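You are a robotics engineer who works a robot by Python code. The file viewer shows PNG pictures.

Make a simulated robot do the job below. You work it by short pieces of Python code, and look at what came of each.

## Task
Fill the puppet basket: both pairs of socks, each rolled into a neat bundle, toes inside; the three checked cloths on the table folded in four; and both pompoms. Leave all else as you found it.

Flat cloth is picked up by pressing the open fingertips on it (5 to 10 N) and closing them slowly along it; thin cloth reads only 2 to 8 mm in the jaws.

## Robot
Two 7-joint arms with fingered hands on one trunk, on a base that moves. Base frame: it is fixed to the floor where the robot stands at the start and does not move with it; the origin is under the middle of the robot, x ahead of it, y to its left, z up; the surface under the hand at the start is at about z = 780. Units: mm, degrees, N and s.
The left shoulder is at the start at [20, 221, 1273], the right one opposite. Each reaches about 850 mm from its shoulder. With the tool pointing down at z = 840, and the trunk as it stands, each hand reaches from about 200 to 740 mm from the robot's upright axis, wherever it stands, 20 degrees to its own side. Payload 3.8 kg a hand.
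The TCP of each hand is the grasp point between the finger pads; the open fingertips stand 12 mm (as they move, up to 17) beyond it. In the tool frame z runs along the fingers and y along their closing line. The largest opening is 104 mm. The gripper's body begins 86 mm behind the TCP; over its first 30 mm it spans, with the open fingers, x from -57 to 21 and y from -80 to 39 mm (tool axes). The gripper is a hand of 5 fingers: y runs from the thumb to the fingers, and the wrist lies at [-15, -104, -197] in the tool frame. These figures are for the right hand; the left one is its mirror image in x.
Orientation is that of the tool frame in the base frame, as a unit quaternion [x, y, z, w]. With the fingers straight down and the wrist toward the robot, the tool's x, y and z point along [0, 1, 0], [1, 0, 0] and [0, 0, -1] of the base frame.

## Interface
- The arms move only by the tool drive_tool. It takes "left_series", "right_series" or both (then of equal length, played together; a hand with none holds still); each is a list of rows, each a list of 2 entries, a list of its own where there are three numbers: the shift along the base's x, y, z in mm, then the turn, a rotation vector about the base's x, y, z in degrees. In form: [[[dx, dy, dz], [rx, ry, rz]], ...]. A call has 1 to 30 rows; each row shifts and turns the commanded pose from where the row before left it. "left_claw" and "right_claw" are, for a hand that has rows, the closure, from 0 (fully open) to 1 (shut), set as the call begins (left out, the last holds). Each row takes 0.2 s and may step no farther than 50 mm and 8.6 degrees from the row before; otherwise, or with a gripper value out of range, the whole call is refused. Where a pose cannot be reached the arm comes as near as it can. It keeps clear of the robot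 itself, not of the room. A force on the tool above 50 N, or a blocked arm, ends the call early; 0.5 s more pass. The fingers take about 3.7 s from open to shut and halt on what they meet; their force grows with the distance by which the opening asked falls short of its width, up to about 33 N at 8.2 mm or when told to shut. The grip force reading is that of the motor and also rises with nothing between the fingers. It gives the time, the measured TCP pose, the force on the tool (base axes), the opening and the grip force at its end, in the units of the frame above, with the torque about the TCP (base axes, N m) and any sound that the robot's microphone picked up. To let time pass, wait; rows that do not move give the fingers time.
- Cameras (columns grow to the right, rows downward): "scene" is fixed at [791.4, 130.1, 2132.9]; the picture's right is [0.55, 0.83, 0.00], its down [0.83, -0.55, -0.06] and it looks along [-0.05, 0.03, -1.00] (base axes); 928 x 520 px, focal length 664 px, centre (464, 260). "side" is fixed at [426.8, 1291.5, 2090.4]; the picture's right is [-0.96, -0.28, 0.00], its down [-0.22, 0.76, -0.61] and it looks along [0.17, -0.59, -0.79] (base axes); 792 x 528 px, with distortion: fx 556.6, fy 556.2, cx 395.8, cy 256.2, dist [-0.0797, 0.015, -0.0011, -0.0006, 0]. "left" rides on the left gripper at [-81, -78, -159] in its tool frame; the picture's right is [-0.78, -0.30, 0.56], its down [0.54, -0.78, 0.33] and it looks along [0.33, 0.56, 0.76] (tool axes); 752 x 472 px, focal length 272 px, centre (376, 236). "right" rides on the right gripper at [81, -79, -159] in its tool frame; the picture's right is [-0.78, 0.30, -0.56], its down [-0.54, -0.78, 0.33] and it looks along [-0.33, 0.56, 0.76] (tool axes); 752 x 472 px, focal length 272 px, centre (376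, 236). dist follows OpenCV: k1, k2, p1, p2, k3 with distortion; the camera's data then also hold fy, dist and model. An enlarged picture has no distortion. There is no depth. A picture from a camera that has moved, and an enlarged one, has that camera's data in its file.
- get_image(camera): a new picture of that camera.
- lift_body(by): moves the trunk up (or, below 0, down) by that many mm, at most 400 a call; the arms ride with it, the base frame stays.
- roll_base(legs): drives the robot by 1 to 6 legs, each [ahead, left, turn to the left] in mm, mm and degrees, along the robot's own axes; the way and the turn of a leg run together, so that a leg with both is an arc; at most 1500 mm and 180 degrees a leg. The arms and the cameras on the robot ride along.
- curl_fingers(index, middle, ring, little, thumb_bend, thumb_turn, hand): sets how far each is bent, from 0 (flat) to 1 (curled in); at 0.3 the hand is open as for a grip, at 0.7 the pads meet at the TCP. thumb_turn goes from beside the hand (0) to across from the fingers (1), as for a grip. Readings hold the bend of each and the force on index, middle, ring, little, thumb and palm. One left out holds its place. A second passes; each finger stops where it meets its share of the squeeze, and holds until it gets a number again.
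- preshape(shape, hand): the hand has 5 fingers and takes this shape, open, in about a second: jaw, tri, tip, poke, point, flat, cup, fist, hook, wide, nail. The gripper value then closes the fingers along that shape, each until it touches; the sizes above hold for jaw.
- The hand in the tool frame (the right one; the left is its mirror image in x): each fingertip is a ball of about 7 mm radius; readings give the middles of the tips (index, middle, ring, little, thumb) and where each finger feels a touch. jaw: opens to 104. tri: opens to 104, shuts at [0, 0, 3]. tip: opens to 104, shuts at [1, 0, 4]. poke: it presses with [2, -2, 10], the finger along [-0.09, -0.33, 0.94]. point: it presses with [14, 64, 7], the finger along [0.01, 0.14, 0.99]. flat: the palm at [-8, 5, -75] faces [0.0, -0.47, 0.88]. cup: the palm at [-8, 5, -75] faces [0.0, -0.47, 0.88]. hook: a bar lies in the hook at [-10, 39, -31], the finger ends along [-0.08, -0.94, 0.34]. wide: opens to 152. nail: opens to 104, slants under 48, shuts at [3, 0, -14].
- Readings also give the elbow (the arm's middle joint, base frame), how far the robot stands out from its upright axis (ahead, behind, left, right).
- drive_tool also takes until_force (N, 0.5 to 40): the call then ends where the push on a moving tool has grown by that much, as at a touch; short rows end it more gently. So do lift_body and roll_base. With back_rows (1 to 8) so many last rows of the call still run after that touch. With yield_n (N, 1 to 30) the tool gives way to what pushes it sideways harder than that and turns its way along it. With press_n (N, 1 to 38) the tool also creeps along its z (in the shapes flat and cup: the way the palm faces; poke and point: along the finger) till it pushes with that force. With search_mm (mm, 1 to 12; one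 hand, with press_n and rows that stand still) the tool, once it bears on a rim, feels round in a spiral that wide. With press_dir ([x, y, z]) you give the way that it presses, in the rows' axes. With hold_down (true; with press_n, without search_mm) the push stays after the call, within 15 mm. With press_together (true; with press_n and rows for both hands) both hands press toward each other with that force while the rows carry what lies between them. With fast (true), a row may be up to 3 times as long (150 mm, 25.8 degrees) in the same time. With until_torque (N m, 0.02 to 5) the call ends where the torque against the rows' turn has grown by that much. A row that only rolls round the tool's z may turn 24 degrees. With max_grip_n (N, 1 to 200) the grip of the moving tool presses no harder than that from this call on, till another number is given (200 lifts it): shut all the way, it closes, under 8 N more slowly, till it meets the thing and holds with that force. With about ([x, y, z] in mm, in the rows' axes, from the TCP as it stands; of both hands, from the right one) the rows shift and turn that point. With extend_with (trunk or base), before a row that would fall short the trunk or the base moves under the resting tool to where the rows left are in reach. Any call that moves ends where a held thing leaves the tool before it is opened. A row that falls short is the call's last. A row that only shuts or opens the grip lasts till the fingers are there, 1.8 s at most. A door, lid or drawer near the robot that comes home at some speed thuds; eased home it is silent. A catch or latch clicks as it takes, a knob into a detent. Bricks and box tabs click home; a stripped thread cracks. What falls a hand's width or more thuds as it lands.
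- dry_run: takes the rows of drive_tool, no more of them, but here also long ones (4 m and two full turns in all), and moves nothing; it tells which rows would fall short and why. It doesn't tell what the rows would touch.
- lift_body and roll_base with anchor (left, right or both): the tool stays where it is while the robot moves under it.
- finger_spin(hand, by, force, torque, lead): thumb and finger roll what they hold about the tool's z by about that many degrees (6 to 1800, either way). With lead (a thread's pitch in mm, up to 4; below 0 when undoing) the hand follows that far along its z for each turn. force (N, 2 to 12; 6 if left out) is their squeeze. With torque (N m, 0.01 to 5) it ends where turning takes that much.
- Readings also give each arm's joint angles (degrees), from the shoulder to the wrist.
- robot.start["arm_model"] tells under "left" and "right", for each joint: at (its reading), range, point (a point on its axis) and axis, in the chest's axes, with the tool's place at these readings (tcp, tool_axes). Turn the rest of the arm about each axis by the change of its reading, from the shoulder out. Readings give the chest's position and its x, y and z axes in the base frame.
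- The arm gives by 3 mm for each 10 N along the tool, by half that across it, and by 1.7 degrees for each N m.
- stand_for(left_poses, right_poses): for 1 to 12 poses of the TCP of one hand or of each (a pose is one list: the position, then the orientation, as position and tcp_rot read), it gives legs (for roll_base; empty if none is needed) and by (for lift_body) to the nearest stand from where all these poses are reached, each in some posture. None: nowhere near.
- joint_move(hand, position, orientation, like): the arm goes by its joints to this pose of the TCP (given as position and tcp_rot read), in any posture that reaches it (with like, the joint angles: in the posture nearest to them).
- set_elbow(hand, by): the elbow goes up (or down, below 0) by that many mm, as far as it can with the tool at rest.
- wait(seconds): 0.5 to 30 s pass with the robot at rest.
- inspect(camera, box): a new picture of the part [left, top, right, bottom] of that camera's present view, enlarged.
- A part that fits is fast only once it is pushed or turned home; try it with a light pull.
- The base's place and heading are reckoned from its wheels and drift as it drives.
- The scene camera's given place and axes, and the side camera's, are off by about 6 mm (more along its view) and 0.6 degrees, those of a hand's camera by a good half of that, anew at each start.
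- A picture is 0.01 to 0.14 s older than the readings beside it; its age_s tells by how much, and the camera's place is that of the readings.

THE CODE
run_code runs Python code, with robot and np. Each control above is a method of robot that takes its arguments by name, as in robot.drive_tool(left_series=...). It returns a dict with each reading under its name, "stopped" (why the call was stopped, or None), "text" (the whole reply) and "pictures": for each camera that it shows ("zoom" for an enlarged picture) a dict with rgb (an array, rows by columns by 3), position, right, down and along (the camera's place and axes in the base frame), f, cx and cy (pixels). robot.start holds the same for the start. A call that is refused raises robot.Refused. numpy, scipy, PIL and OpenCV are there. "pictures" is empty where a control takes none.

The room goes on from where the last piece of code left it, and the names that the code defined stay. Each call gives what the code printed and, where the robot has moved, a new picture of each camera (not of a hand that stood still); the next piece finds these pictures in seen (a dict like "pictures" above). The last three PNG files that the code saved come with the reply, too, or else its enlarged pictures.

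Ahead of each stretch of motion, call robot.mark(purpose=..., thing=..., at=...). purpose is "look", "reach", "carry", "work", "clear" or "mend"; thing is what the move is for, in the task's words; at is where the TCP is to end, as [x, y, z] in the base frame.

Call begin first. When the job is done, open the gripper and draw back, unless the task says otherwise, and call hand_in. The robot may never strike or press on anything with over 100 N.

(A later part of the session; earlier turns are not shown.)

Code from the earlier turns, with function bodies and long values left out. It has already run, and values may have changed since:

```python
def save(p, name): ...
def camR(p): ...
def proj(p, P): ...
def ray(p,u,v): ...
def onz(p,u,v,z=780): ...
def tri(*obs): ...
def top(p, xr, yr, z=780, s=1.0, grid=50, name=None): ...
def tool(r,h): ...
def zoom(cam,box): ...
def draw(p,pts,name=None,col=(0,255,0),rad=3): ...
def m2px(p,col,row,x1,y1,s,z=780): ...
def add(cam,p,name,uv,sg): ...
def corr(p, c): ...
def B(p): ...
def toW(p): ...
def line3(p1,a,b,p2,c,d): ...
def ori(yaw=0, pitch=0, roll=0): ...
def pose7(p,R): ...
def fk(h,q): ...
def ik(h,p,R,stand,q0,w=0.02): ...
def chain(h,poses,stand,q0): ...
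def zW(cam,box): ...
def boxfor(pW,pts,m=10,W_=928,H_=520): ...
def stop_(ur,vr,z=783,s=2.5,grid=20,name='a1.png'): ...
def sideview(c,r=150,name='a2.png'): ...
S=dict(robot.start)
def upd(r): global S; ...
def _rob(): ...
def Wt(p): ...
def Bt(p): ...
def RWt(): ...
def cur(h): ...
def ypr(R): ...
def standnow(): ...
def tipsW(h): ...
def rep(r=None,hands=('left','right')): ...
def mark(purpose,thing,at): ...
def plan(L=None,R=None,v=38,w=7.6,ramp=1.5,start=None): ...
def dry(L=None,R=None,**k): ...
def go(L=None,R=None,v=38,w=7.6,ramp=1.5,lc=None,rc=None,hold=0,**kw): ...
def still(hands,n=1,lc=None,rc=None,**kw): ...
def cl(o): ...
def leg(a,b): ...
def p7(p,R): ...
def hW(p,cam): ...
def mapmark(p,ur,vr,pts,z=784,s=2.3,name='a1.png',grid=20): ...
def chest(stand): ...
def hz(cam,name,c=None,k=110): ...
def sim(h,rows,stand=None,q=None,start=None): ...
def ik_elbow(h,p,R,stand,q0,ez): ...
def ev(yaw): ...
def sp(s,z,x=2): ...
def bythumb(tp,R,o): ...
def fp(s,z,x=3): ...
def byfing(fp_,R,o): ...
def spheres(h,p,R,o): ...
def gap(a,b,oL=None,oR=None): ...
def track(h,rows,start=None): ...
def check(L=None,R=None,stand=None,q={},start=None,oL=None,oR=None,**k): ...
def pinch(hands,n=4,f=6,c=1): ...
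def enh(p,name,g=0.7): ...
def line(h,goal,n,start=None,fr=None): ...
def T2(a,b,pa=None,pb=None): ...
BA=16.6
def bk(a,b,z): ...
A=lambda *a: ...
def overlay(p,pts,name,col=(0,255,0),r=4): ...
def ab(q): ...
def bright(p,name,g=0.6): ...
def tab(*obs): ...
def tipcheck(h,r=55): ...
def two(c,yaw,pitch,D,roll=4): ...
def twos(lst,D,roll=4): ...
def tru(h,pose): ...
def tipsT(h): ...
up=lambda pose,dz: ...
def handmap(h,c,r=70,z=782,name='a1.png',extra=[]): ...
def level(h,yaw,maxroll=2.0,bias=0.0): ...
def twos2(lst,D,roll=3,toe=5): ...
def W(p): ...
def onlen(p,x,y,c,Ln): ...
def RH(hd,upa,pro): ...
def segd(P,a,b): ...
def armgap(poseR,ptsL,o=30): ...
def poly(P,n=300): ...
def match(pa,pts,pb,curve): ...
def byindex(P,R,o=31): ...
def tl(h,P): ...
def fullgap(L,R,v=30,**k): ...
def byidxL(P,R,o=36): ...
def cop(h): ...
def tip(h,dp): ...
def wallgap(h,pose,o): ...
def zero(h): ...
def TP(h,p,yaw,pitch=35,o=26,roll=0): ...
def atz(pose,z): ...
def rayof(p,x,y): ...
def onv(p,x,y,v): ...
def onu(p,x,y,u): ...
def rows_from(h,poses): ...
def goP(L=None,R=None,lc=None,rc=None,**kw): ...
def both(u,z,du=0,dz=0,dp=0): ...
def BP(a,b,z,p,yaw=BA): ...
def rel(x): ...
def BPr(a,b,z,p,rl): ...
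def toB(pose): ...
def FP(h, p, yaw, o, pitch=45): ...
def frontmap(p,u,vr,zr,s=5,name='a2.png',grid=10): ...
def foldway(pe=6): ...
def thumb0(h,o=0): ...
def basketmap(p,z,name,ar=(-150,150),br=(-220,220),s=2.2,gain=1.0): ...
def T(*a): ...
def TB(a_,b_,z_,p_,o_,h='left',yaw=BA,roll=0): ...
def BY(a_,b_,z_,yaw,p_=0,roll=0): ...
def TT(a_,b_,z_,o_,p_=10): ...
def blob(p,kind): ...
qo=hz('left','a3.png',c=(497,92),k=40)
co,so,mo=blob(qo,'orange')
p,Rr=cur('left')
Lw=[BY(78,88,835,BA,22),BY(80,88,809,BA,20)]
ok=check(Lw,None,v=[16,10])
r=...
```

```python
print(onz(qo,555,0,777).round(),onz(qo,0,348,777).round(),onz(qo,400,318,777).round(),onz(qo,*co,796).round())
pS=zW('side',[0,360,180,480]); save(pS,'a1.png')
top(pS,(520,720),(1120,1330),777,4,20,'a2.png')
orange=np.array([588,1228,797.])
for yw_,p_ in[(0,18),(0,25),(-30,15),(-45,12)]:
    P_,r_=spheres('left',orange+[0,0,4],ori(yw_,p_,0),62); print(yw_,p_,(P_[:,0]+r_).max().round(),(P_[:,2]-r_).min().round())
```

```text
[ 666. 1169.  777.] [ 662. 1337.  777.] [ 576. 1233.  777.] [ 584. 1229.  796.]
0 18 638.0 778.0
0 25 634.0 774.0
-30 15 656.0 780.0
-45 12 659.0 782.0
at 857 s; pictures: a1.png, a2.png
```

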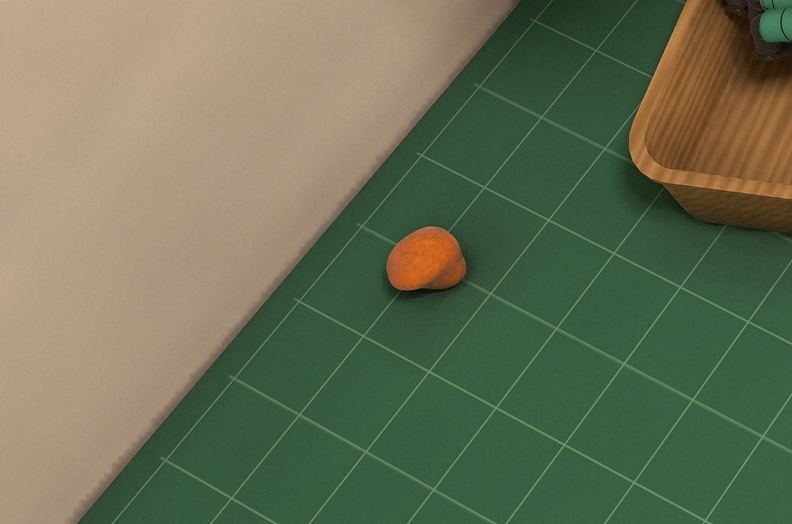

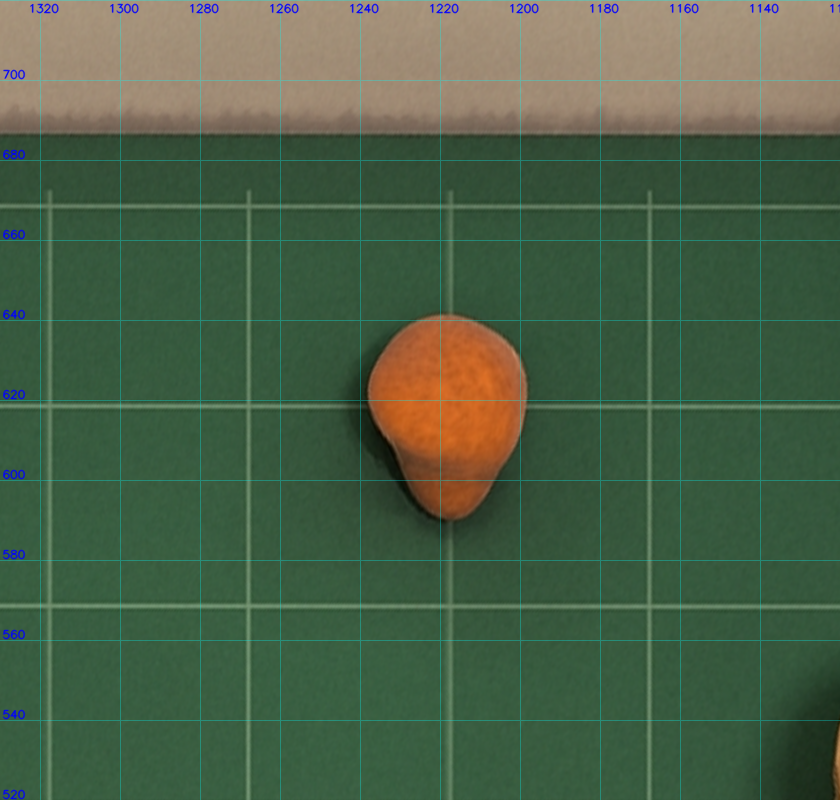

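```python
Lw=[BY(78,88,850,BA,20),BY(72,110,900,BA-3,20),(np.array([520,1160,900.]),ori(6,19,0)),(np.array([582,1224,850.]),ori(0,18,0))]
print([wallgap('left',w_,52) for w_ in Lw[:2]]); ok=check(Lw,None,v=[16,26,36,26]); print(ok)
if ok:
    mark('reach','orange pompom',orange)
    r=go(Lw[:1],None,v=16,ramp=0.5)
    r=go(Lw[1:],None,v=[26,36,26],lc=cl(66))
    rep(r,['left']); print(tipsT('left').round())
    pb=hW(robot.get_image(camera='left')['pictures']['left'],'left'); cc=proj(pb,orange)
    qb=hz('left','a2.png',c=cc,k=70); t=tipsT('left')
    mapmark(qb,(530,650),(1165,1285),[t[0],t[1],t[4]],z=797,s=6,name='a1.png',grid=10)
    p3=sideview((540,1150,820),150,'a3.png')
```

```text
[12, 53]
left 15 rows err 0.0 0.0 elbow v min 1229.0 z min 954.0 wrist v min 972.0 z min 962.0 cam z min 935.0   
   q min [ 54.   3. -61.  64. -14. -86.  34.] max [ 61.  28. -46.  91.  23. -45.  75.] end [ 61.  26. -47.  64.  23. -45.  34.]
hand gap 79
True
  > left joints allow a turn about the tool's z of: [60.0, -70.0]
  > stops so far: 1
left [ 582.3 1223.5  850.3] ypr [ 0.4 17.8 -0.4] open 65.0 grip 0.0 F [-0.  -0.6 -0.5] ff [0.1, 0.1, 0.0, 0.0, 0.0, 0.1] elbow [ 111. 1344.  996.] q [ 62.  24. -45.  62.  22. -46.  32.]
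t 860.5 stand [-1.7170e+02  1.0206e+03 -1.0000e-01  1.1493e+03]
[[ 621. 1215.  859.]
 [ 622. 1232.  859.]
 [ 558. 1249.  901.]
 [ 556. 1261.  907.]
 [ 545. 1223.  835.]]
at 861 s; pictures: scene, left, side, a2.png, a1.png, a3.png
```

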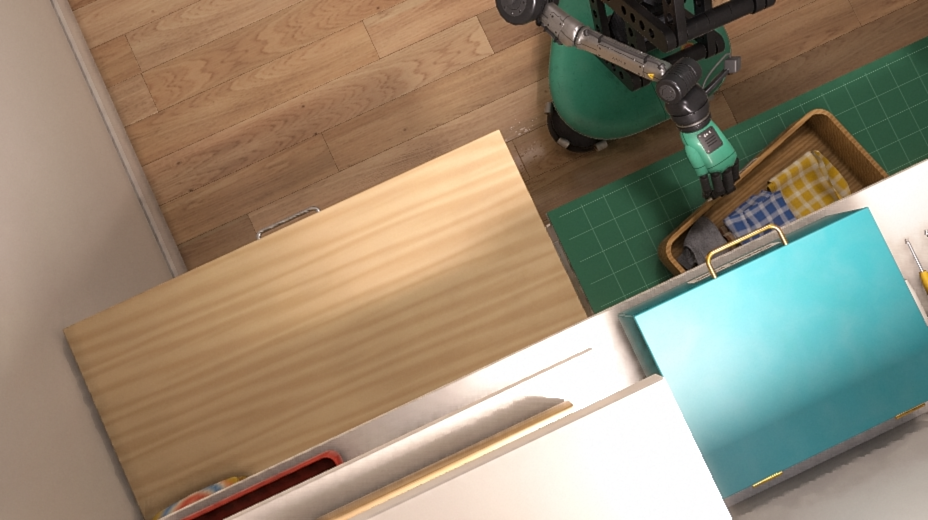

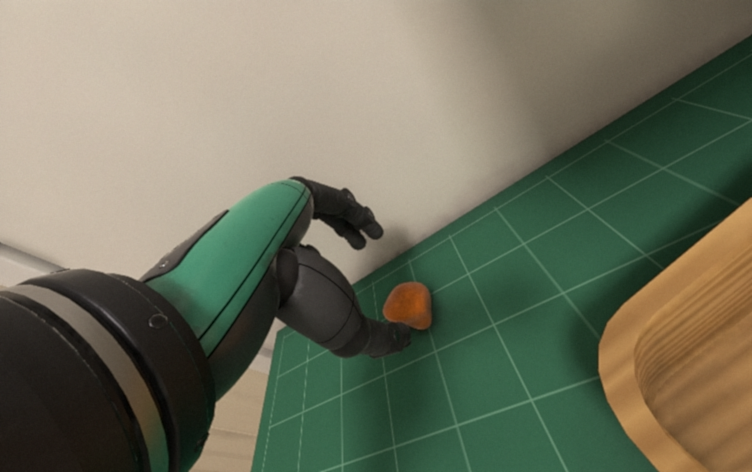

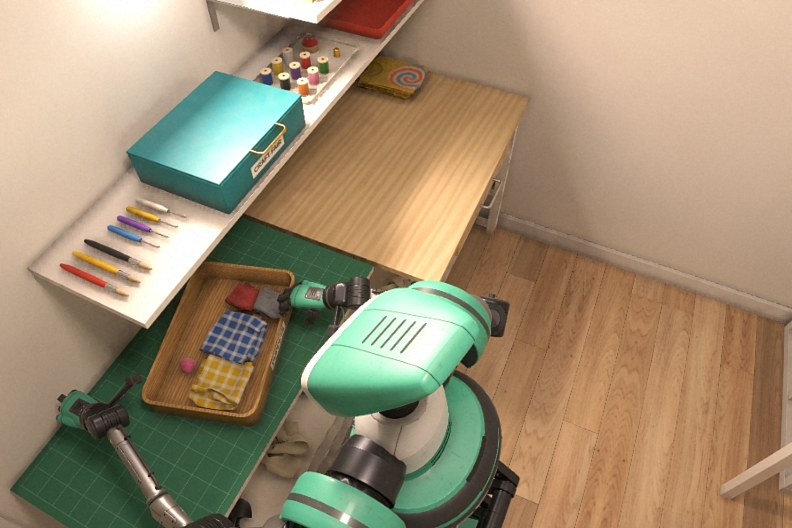

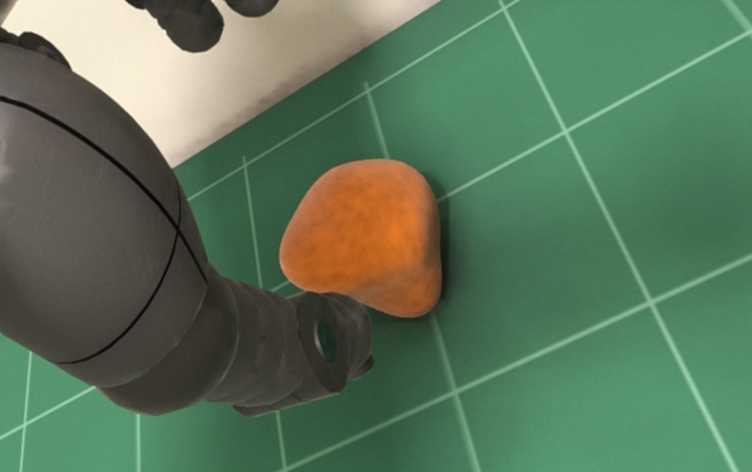

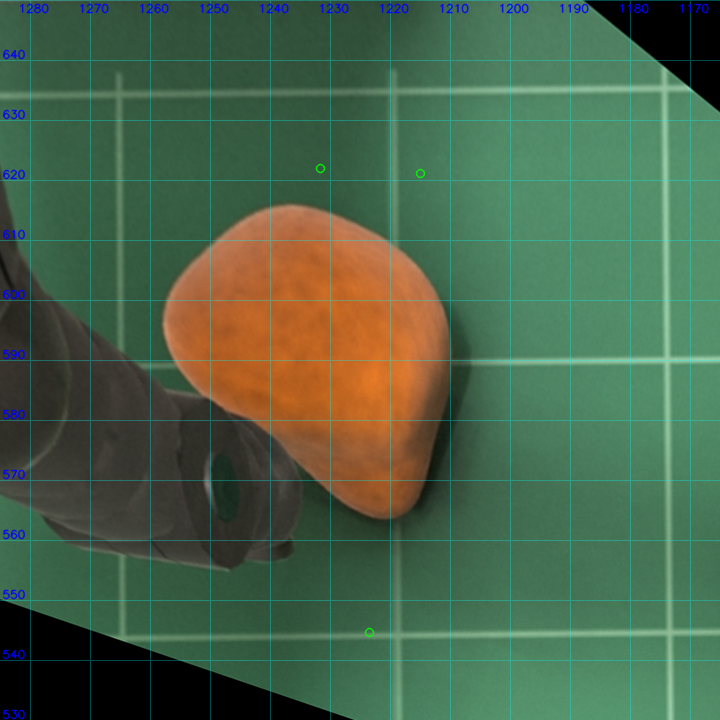

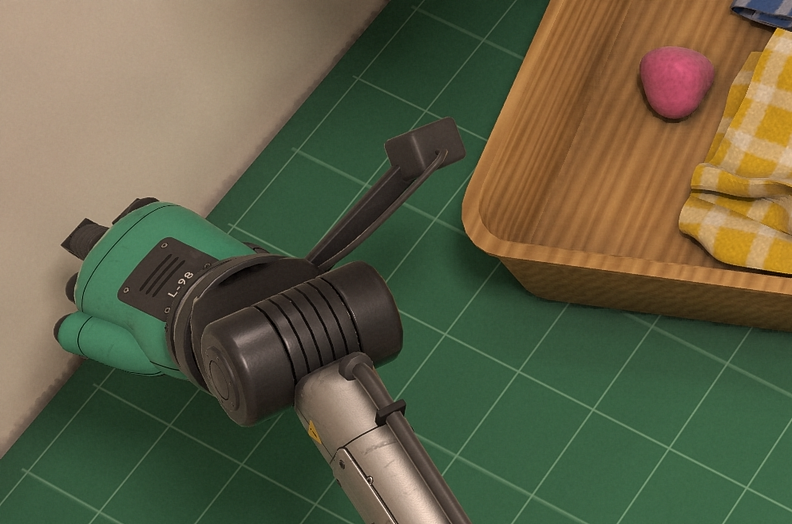

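```python
Lw=[(np.array([590,1229,828.]),ori(-22,14,0)),(np.array([592,1230,802.]),ori(-26,13,0))]
P_,r_=spheres('left',*Lw[-1],66); print((P_[:,0]+r_).max().round(),(P_[:,2]-r_).min().round())
ok=check(Lw,None,v=[16,10]); print(ok)
if ok:
    r=go(Lw,None,v=[16,10]); print(RWt().apply(S['left_ft_force']).round(1))
    qb=hz('left','a1.png',c=(385,285),k=75)
    rep(r,['left'])
```

```text
661.0 782.0
left 8 rows err 0.0 0.0 elbow v min 1305.0 z min 997.0 wrist v min 1245.0 z min 971.0 cam z min 939.0   
   q min [ 61.  16. -46.  29.  26. -44. -37.] max [ 69.  26. -39.  62.  69. -39.  29.] end [ 69.  16. -39.  29.  69. -40. -37.]
hand gap 343
True
[ 0.3 -0.1 -0.4]
  > left joints allow a turn about the tool's z of: [0.0, 0.0]
  > stops so far: 1
left [ 591.4 1230.2  801.7] ypr [-25.9  13.3  -0.1] open 65.0 grip 0.1 F [ 0.3 -0.1 -0.4] ff [0.0, 0.0, 0.0, 0.1, 0.1, 0.0] elbow [ 142. 1304. 1032.] q [ 71.  16. -41.  28.  72. -39. -39.]
t 862.6 stand [-1.7170e+02  1.0206e+03 -1.0000e-01  1.1493e+03]
at 863 s; pictures: scene, left, side, a1.png
```

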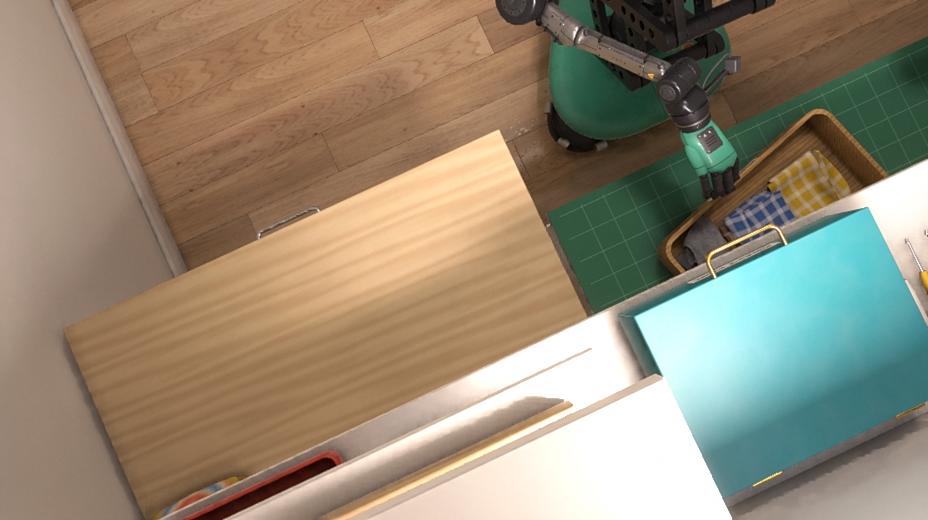

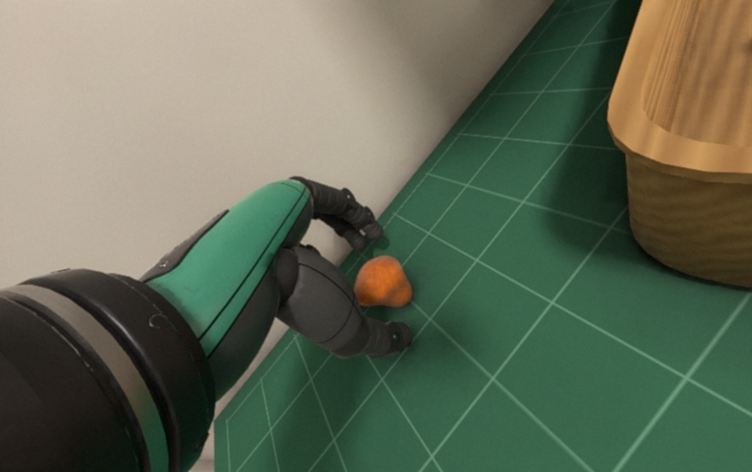

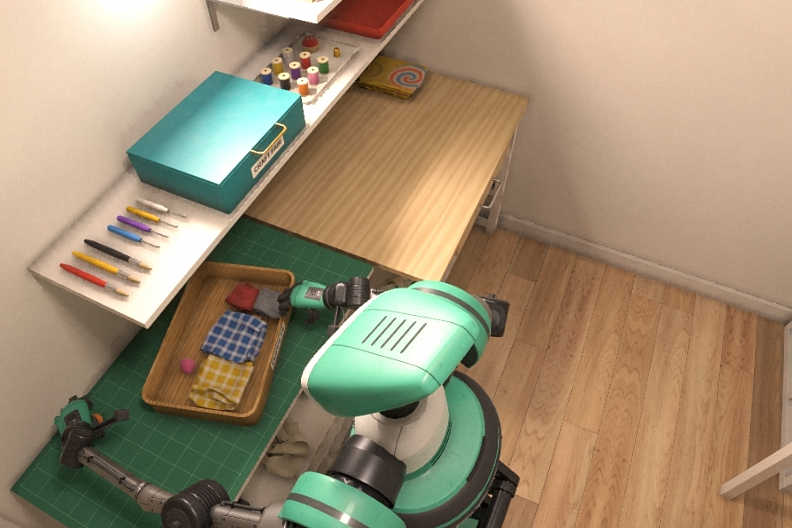

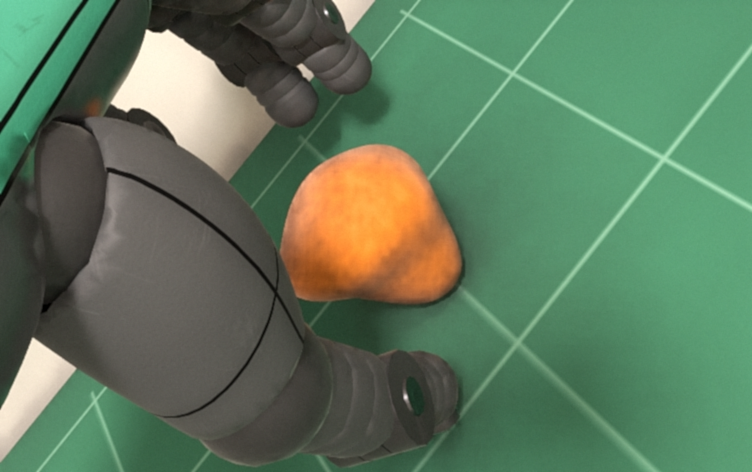

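```python
r=still(['left'],8,lc=1,max_grip_n=4)
rep(r,['left'])
qb=hz('left','a1.png',c=(385,285),k=75)
ff=S['left_finger forces']
if 15<S['left_opening']<48 and ff[4]>1.5:
    p,Rr=cur('left')
    Lw=[(p+[-4,0,40],ori(-22,15,0)),(np.array([525,1170,900.]),ori(0,19,0)),BY(76,146,895,BA,21),BY(78,142,868,BA,22)]
    ok=check(Lw,None,v=[18,32,32,18]); print(ok,[wallgap('left',w_,40) for w_ in Lw[2:]],wallgap('left',BY(80,140,811,BA,20),50))
    if ok:
        mark('carry','orange pompom',bk(80,140,811))
        r=go(Lw,None,v=[18,32,32,18])
        rep(r,['left'])
        p3=sideview(bk(40,110,830),140,'a3.png')
        pb=hW(robot.get_image(camera='left')['pictures']['left'],'left'); basketmap(pb,800,'a2.png',(-20,160),(0,230),4)
```

```text
> left joints allow a turn about the tool's z of: [0.0, 0.0]
  > stops so far: 1
left [ 591.5 1230.4  801.7] ypr [-25.9  13.3  -0.1] open 27.4 grip 4.4 F [ 0.2 -0.2 -0.2] ff [2.1, 0.7, 0.1, 0.1, 3.0, 0.1] elbow [ 142. 1304. 1031.] q [ 71.  16. -41.  28.  72. -39. -39.]
t 866.2 stand [-1.7170e+02  1.0206e+03 -1.0000e-01  1.1493e+03]
left 13 rows err 0.0 0.0 elbow v min 1273.0 z min 939.0 wrist v min 1022.0 z min 975.0 cam z min 944.0   
   q min [ 49.  11. -53.  33. -15. -87. -34.] max [ 69.  29. -41.  95.  70. -39.  66.] end [ 49.  11. -53.  90. -15. -84.  66.]
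hand gap 115
True [44, 22] 5
  > left joints allow a turn about the tool's z of: [160.0, -90.0]
  > stops so far: 1
left [ 456.  1056.8  867.3] ypr [16.6 21.7  0.2] open 26.2 grip 4.0 F [-0.3 -0.9 -0.5] ff [2.0, 0.9, 0.0, 0.1, 3.3, 0.0] elbow [ 100. 1286.  958.] q [ 55.  14. -59.  89.  -9. -85.  71.]
t 869.3 stand [-1.7170e+02  1.0206e+03 -1.0000e-01  1.1497e+03]
at 869 s; pictures: scene, left, side, a1.png, a3.png, a2.png
```

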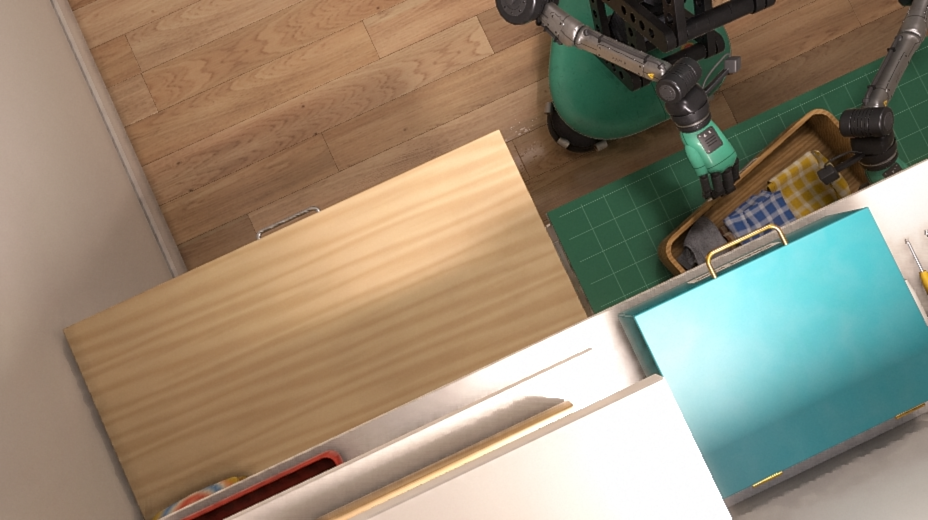

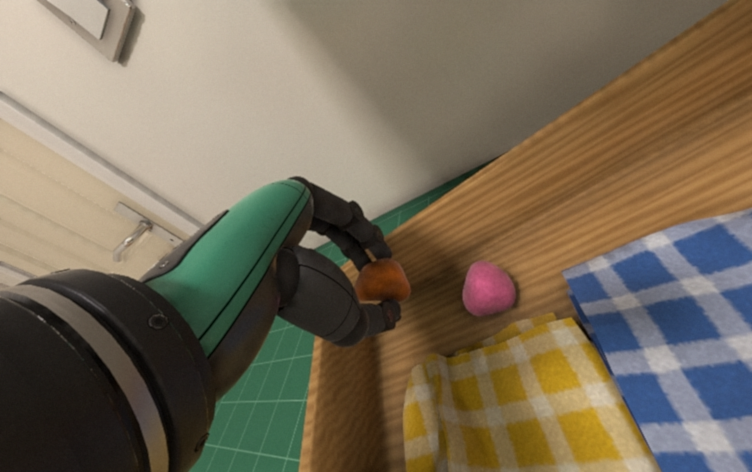

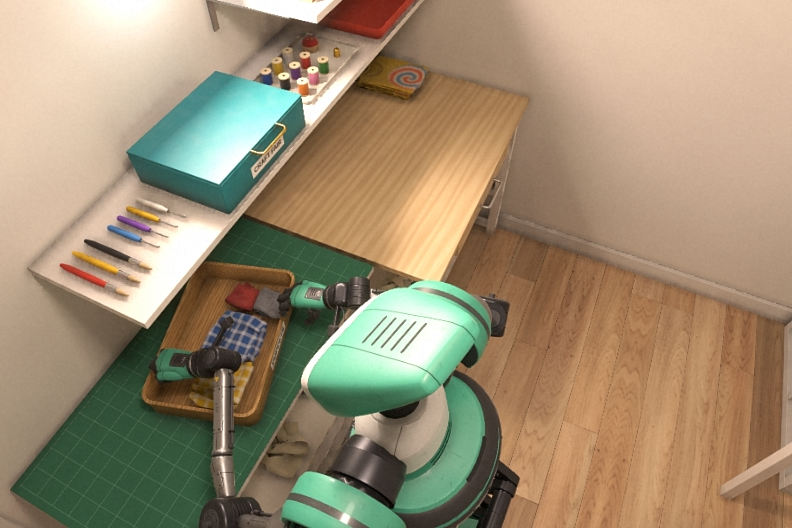

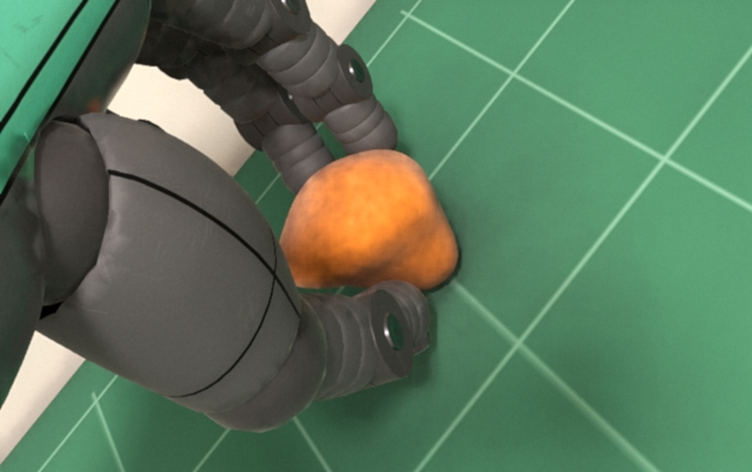

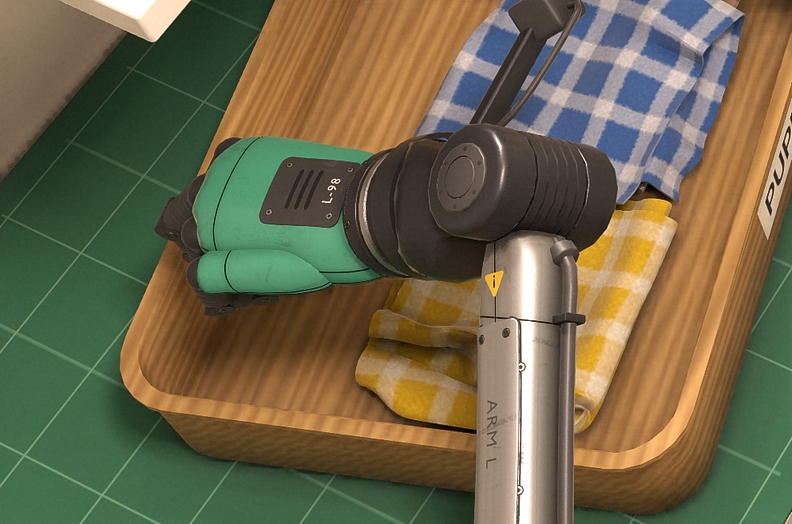

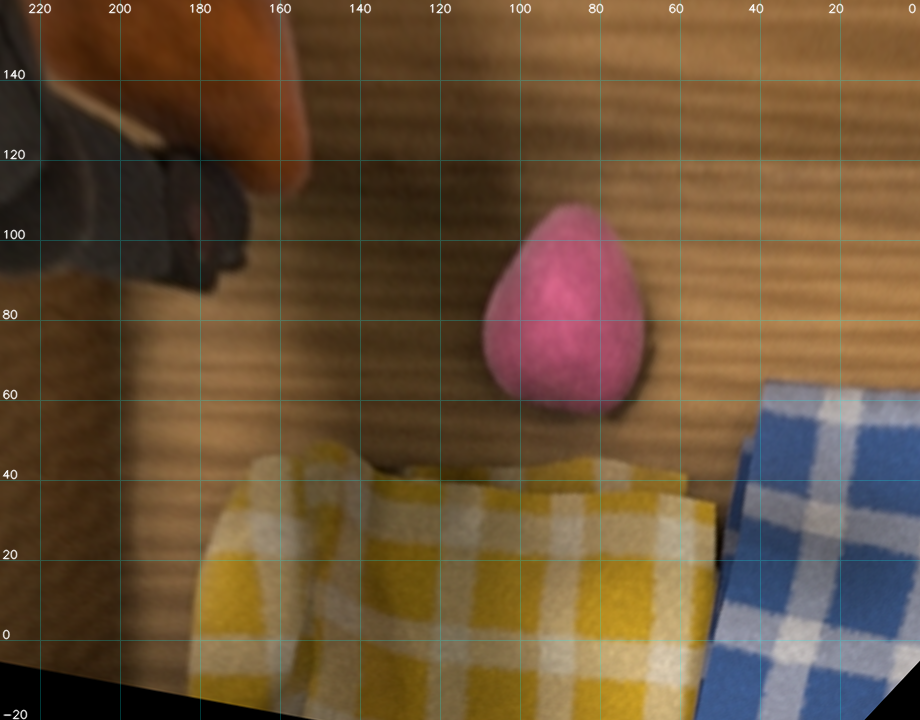

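```python
Lw=[BY(81,138,835,BA,20),BY(82,137,811,BA,18)]
print([wallgap('left',w_,46) for w_ in Lw]); ok=check(Lw,None,v=[14,9]); print(ok)
r=go(Lw,None,v=[14,9]); print(RWt().apply(S['left_ft_force']).round(1))
mark('clear','orange pompom',bk(60,150,900))
r=still(['left'],4,lc=cl(47))
rep(r,['left'])
qb=hz('left','a2.png',c=(410,285),k=90)
```

```text
[11, 3]
left 7 rows err 0.0 0.0 elbow v min 1277.0 z min 949.0 wrist v min 1020.0 z min 966.0 cam z min 938.0   
   q min [ 53.  12. -60.  81.  -9. -84.  71.] max [ 54.  14. -59.  89.  -9. -79.  73.] end [ 53.  12. -60.  81.  -9. -79.  73.]
hand gap 112
True
[-0.4 -0.9 -0.4]
  > left joints allow a turn about the tool's z of: [140.0, -70.0]
  > stops so far: 1
left [ 461.7 1052.4  811.2] ypr [16.4 18.3  0.2] open 47.1 grip 0.1 F [-0.3 -0.9 -0.5] ff [0.0, 0.0, 0.1, 0.0, 0.1, 0.0] elbow [  95. 1277.  950.] q [ 54.  12. -61.  81.  -8. -78.  74.]
t 872.7 stand [-1.7170e+02  1.0206e+03 -1.0000e-01  1.1495e+03]
at 873 s; pictures: scene, left, side, a2.png
```

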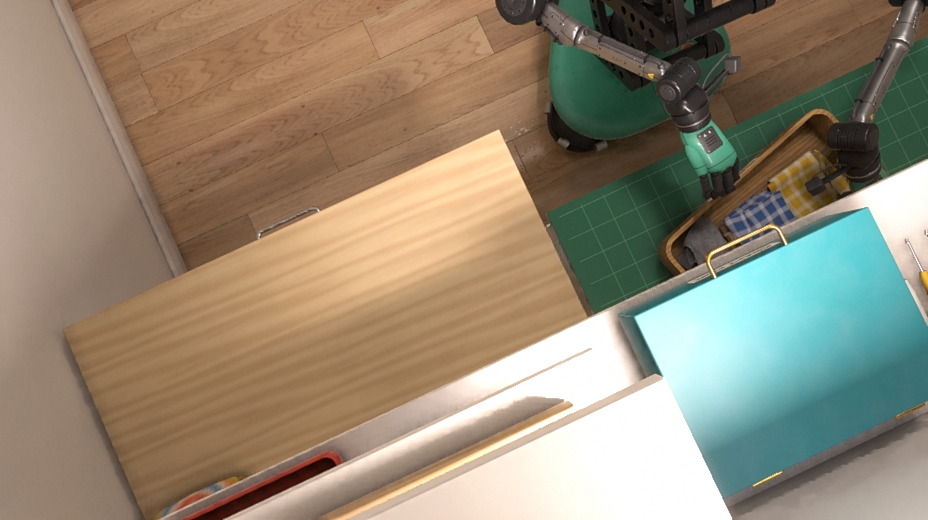

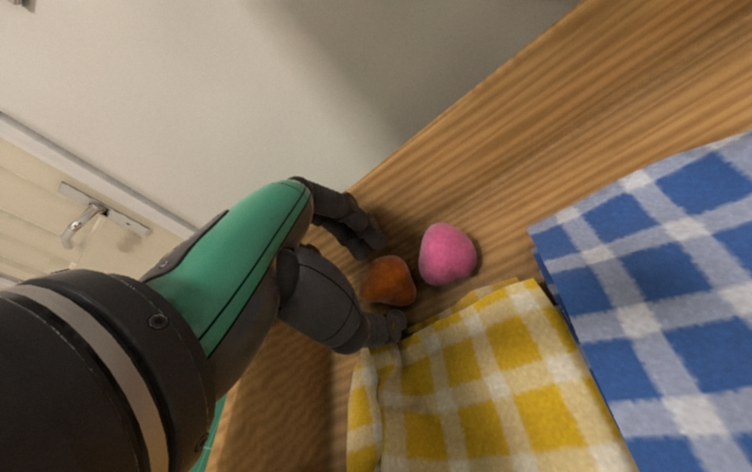

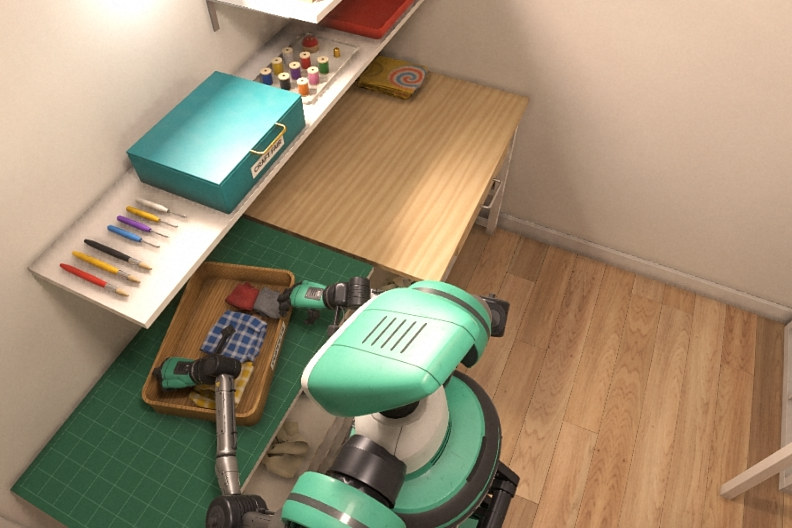

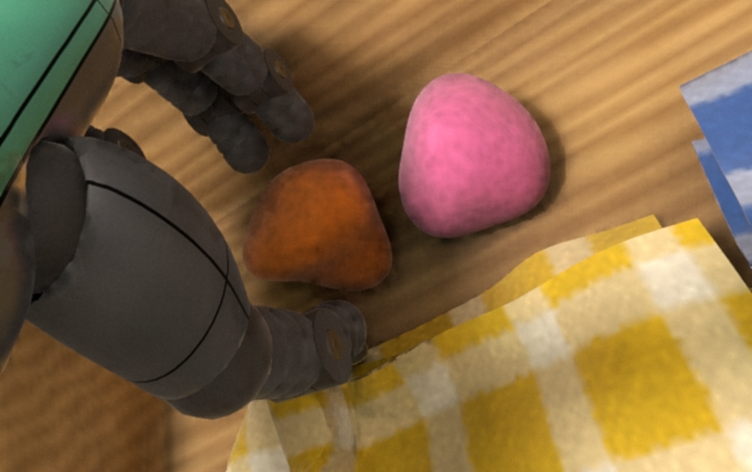

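```python
Lw=[BY(80,137,862,BA,18),BY(55,150,915,BA,18),(np.array([325,1190,950.]),ori(8,16,0))]
ok=check(Lw,None,v=[16,28,36]); print(ok,[wallgap('left',w_,47) for w_ in Lw[:2]])
mark('clear','puppet basket',Lw[-1][0])
r=go(Lw[:1],None,v=16,ramp=0.5)
r=go(Lw[1:],None,v=[28,36],lc=0,max_grip_n=200)
rep(r)
p3=sideview(bk(0,10,810),175,'a3.png')
pb=hW(robot.get_image(camera='left')['pictures']['left'],'left'); cc=proj(pb,bk(0,80,810)); print(cc)
q1=hz('left','a1.png',c=(np.clip(cc[0],150,600),np.clip(cc[1],92,380)),k=90)
q2=hz('right','a2.png',c=(230,170),k=125)
```

```text
left 12 rows err 0.0 0.0 elbow v min 1278.0 z min 951.0 wrist v min 1021.0 z min 969.0 cam z min 941.0   
   q min [ 41.  12. -61.  82.  -8. -97.  60.] max [ 57.  48. -39. 134.  16. -79.  73.] end [ 41.  48. -39. 134.  16. -92.  60.]
hand gap 113
True [18, 63]
  > left joints allow a turn about the tool's z of: [240.0, -30.0]
  > stops so far: 1
left [ 324.2 1190.   949.7] ypr [ 7.8 15.9  0.2] open 98.4 grip 0.2 F [-0.1 -0.5 -0.1] ff [0.1, 0.0, 0.0, 0.0, 0.0, 0.0] elbow [  15. 1445.  982.] q [ 42.  48. -39. 134.  16. -92.  59.]
right [263.6 799.4 886.3] ypr [ 9.8 21.5  0.4] open 43.7 grip 0.1 F [-0.4  0.5 -0.4] ff [0.1, 0.0, 0.0, 0.1, 0.0, 0.1] elbow [-179.  616.  923.] q [-14.  38.   5. 144.  21. -58.  22.]
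t 876.2 stand [-1.7170e+02  1.0205e+03 -1.0000e-01  1.1500e+03]
[671.83285224 186.83357307]
at 876 s; pictures: scene, left, side, a3.png, a1.png, a2.png
```

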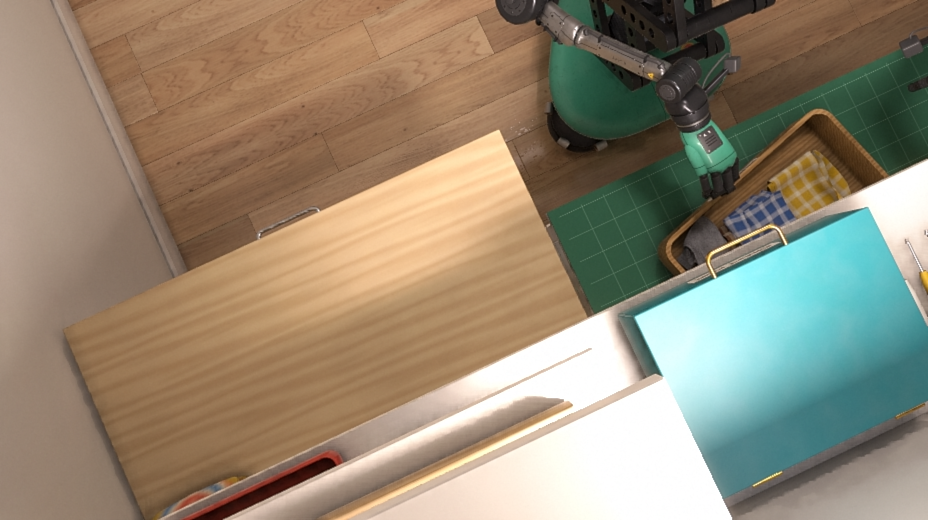

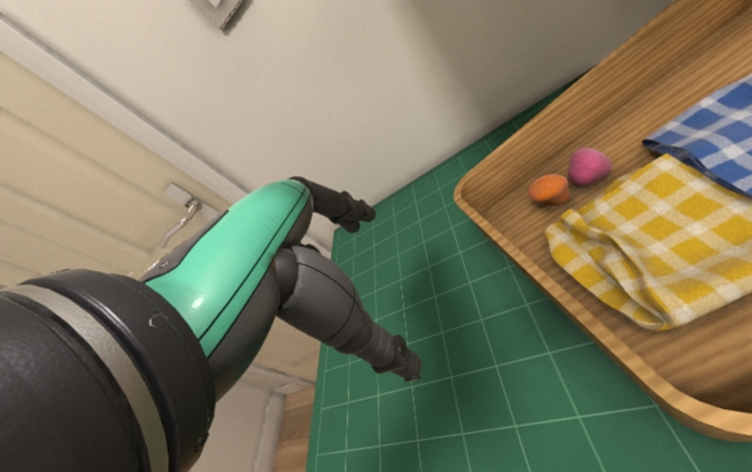

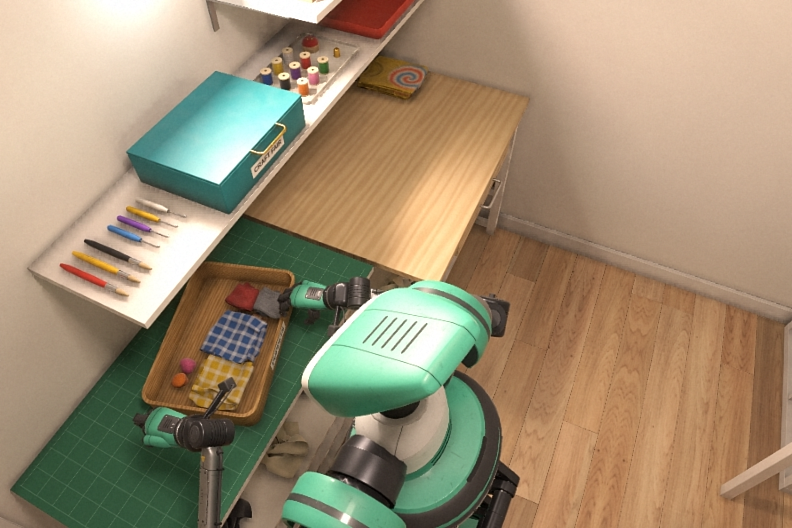

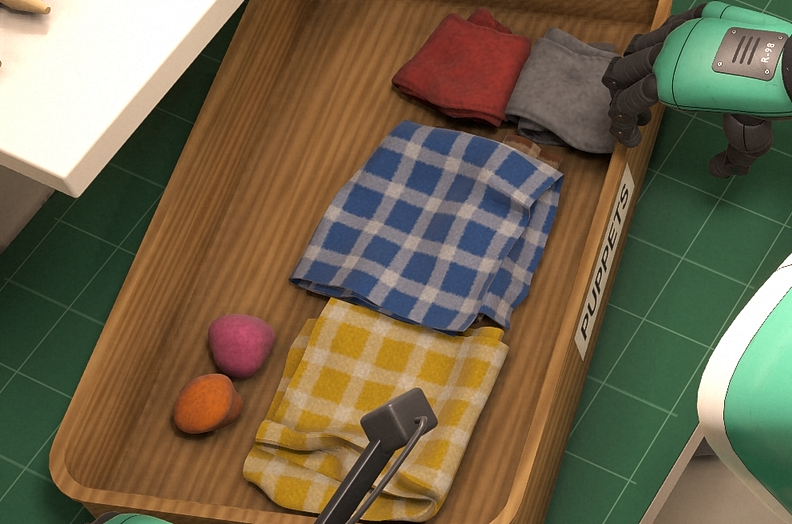

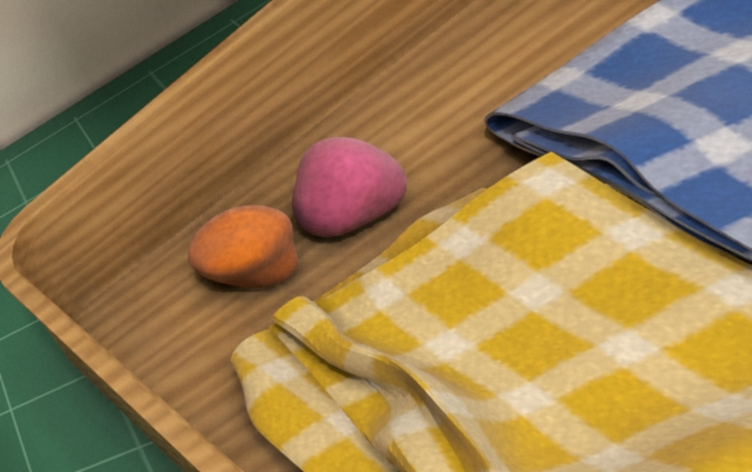

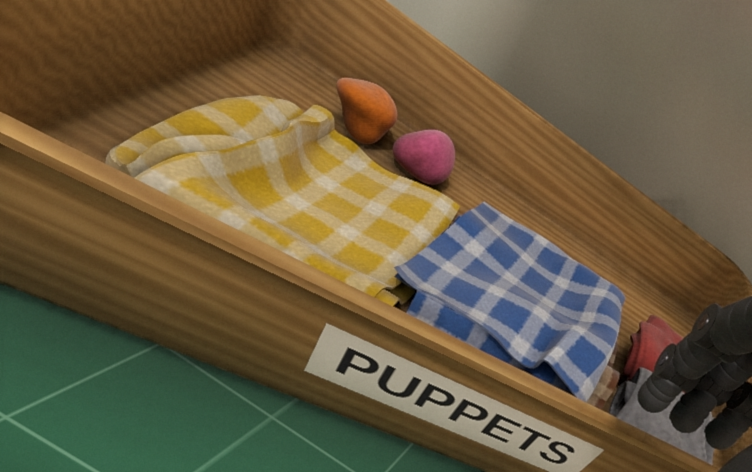

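```python
q1=hz('left','a1.png',c=(640,250),k=68)
q2=hz('right','a2.png',c=(170,135),k=55)
p3=sideview(bk(-15,125,805),75,'a3.png')
```

```text
at 876 s; pictures: a1.png, a2.png, a3.png
```

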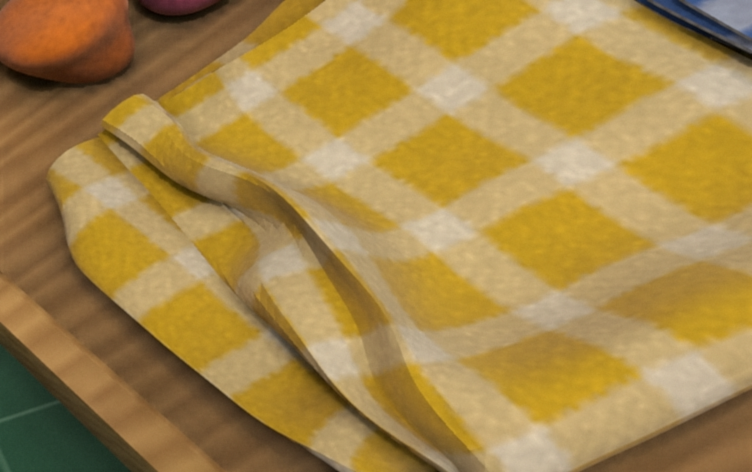

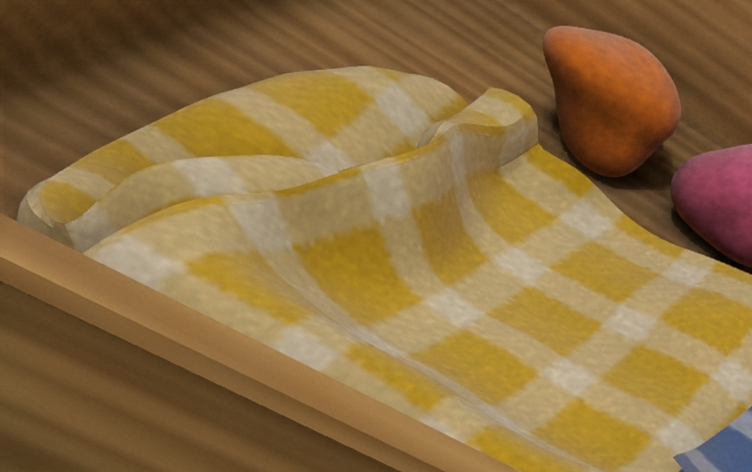

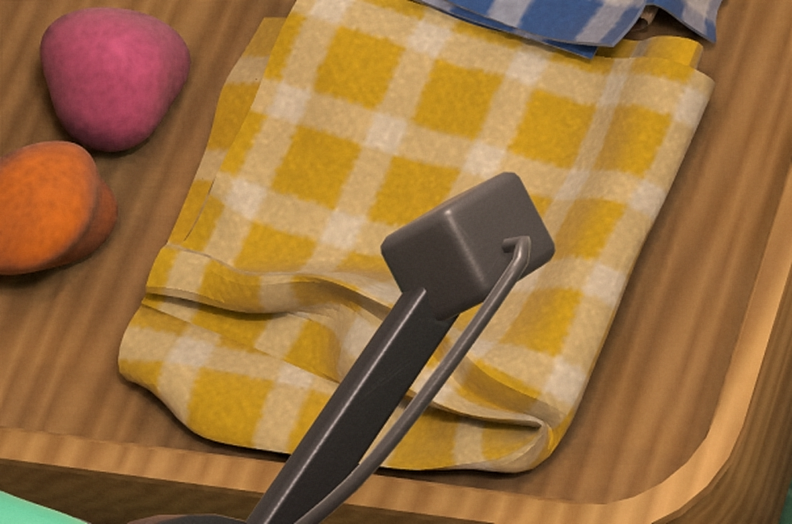

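```python
print('crest far end',T((q1,140,96),(q2,495,90)),T((q1,140,96),(p3,170,247)))
print('crest mid',T((q1,222,182),(q2,465,128)),T((q1,222,182),(p3,262,292)))
print('crest near',T((q1,385,355),(q2,250,205)),T((q1,385,355),(p3,445,352)))
print('flat cross',T((q1,448,88),(q2,545,295)),T((q1,448,88),(p3,383,133)),T((q1,335,158),(p3,338,225)))
print('lower hump',T((q1,112,192),(q2,400,105)),T((q1,112,192),(p3,200,350)))
print('corner',T((q1,52,170),(p3,122,360)))
```

```text
crest far end (array([ 37., 142., 810.]), array([1.8, 1.8])) (array([ 63., 123., 777.]), array([4.8, 4.8]))
crest mid (array([  9., 143., 807.]), array([5.2, 5.2])) (array([ 57., 109., 716.]), array([5.6, 5.6]))
crest near (array([-46., 156., 798.]), array([2.6, 2.6])) (array([-119.,  228., 1018.]), array([4.5, 4.5]))
flat cross (array([-10., 101., 800.]), array([6.8, 6.8])) (array([ 48.,  41., 698.]), array([0.9, 0.9])) (array([ 70.,  57., 653.]), array([3.1, 3.1]))
lower hump (array([ 31., 161., 792.]), array([1.2, 1.2])) (array([ 38., 155., 786.]), array([5.8, 5.8]))
corner (array([ 61., 159., 778.]), array([6., 6.]))
at 876 s; pictures: none, as the robot has not moved
```

```python
mark('clear','puppet basket',cur('right')[0]+[-160,0,0])
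r=upd(robot.roll_base(legs=[[-160,0,0]])); print(r['stopped'])
pr_,Rr_=cur('right')
r=go(None,[(pr_+[12,0,14],Rr_)],v=3,rc=0,hold=4)
rep(r)
p3=sideview(bk(0,5,810),175,'a3.png')
```

```text
None
  > right joints allow a turn about the tool's z of: [10.0, -230.0]
  > stops so far: 1
left [ 167.  1189.3  949.6] ypr [ 7.8 15.9  0.2] open 98.4 grip 0.2 F [-0.2 -0.6 -0.1] ff [0.0, 0.1, 0.0, 0.0, 0.0, 0.0] elbow [-143. 1443.  982.] q [ 42.  47. -39. 134.  16. -92.  59.]
right [118.3 799.3 900.1] ypr [ 9.7 21.4  0.7] open 103.0 grip 0.1 F [-0.5  0.5 -0.4] ff [0.0, 0.0, 0.0, 0.0, 0.0, 0.0] elbow [-316.  611.  921.] q [ -9.  39.   4. 143.  23. -61.  23.]
t 881.6 stand [-3.3300e+02  1.0178e+03  2.0000e-01  1.1500e+03]
at 882 s; pictures: scene, right, left, side, a3.png
```

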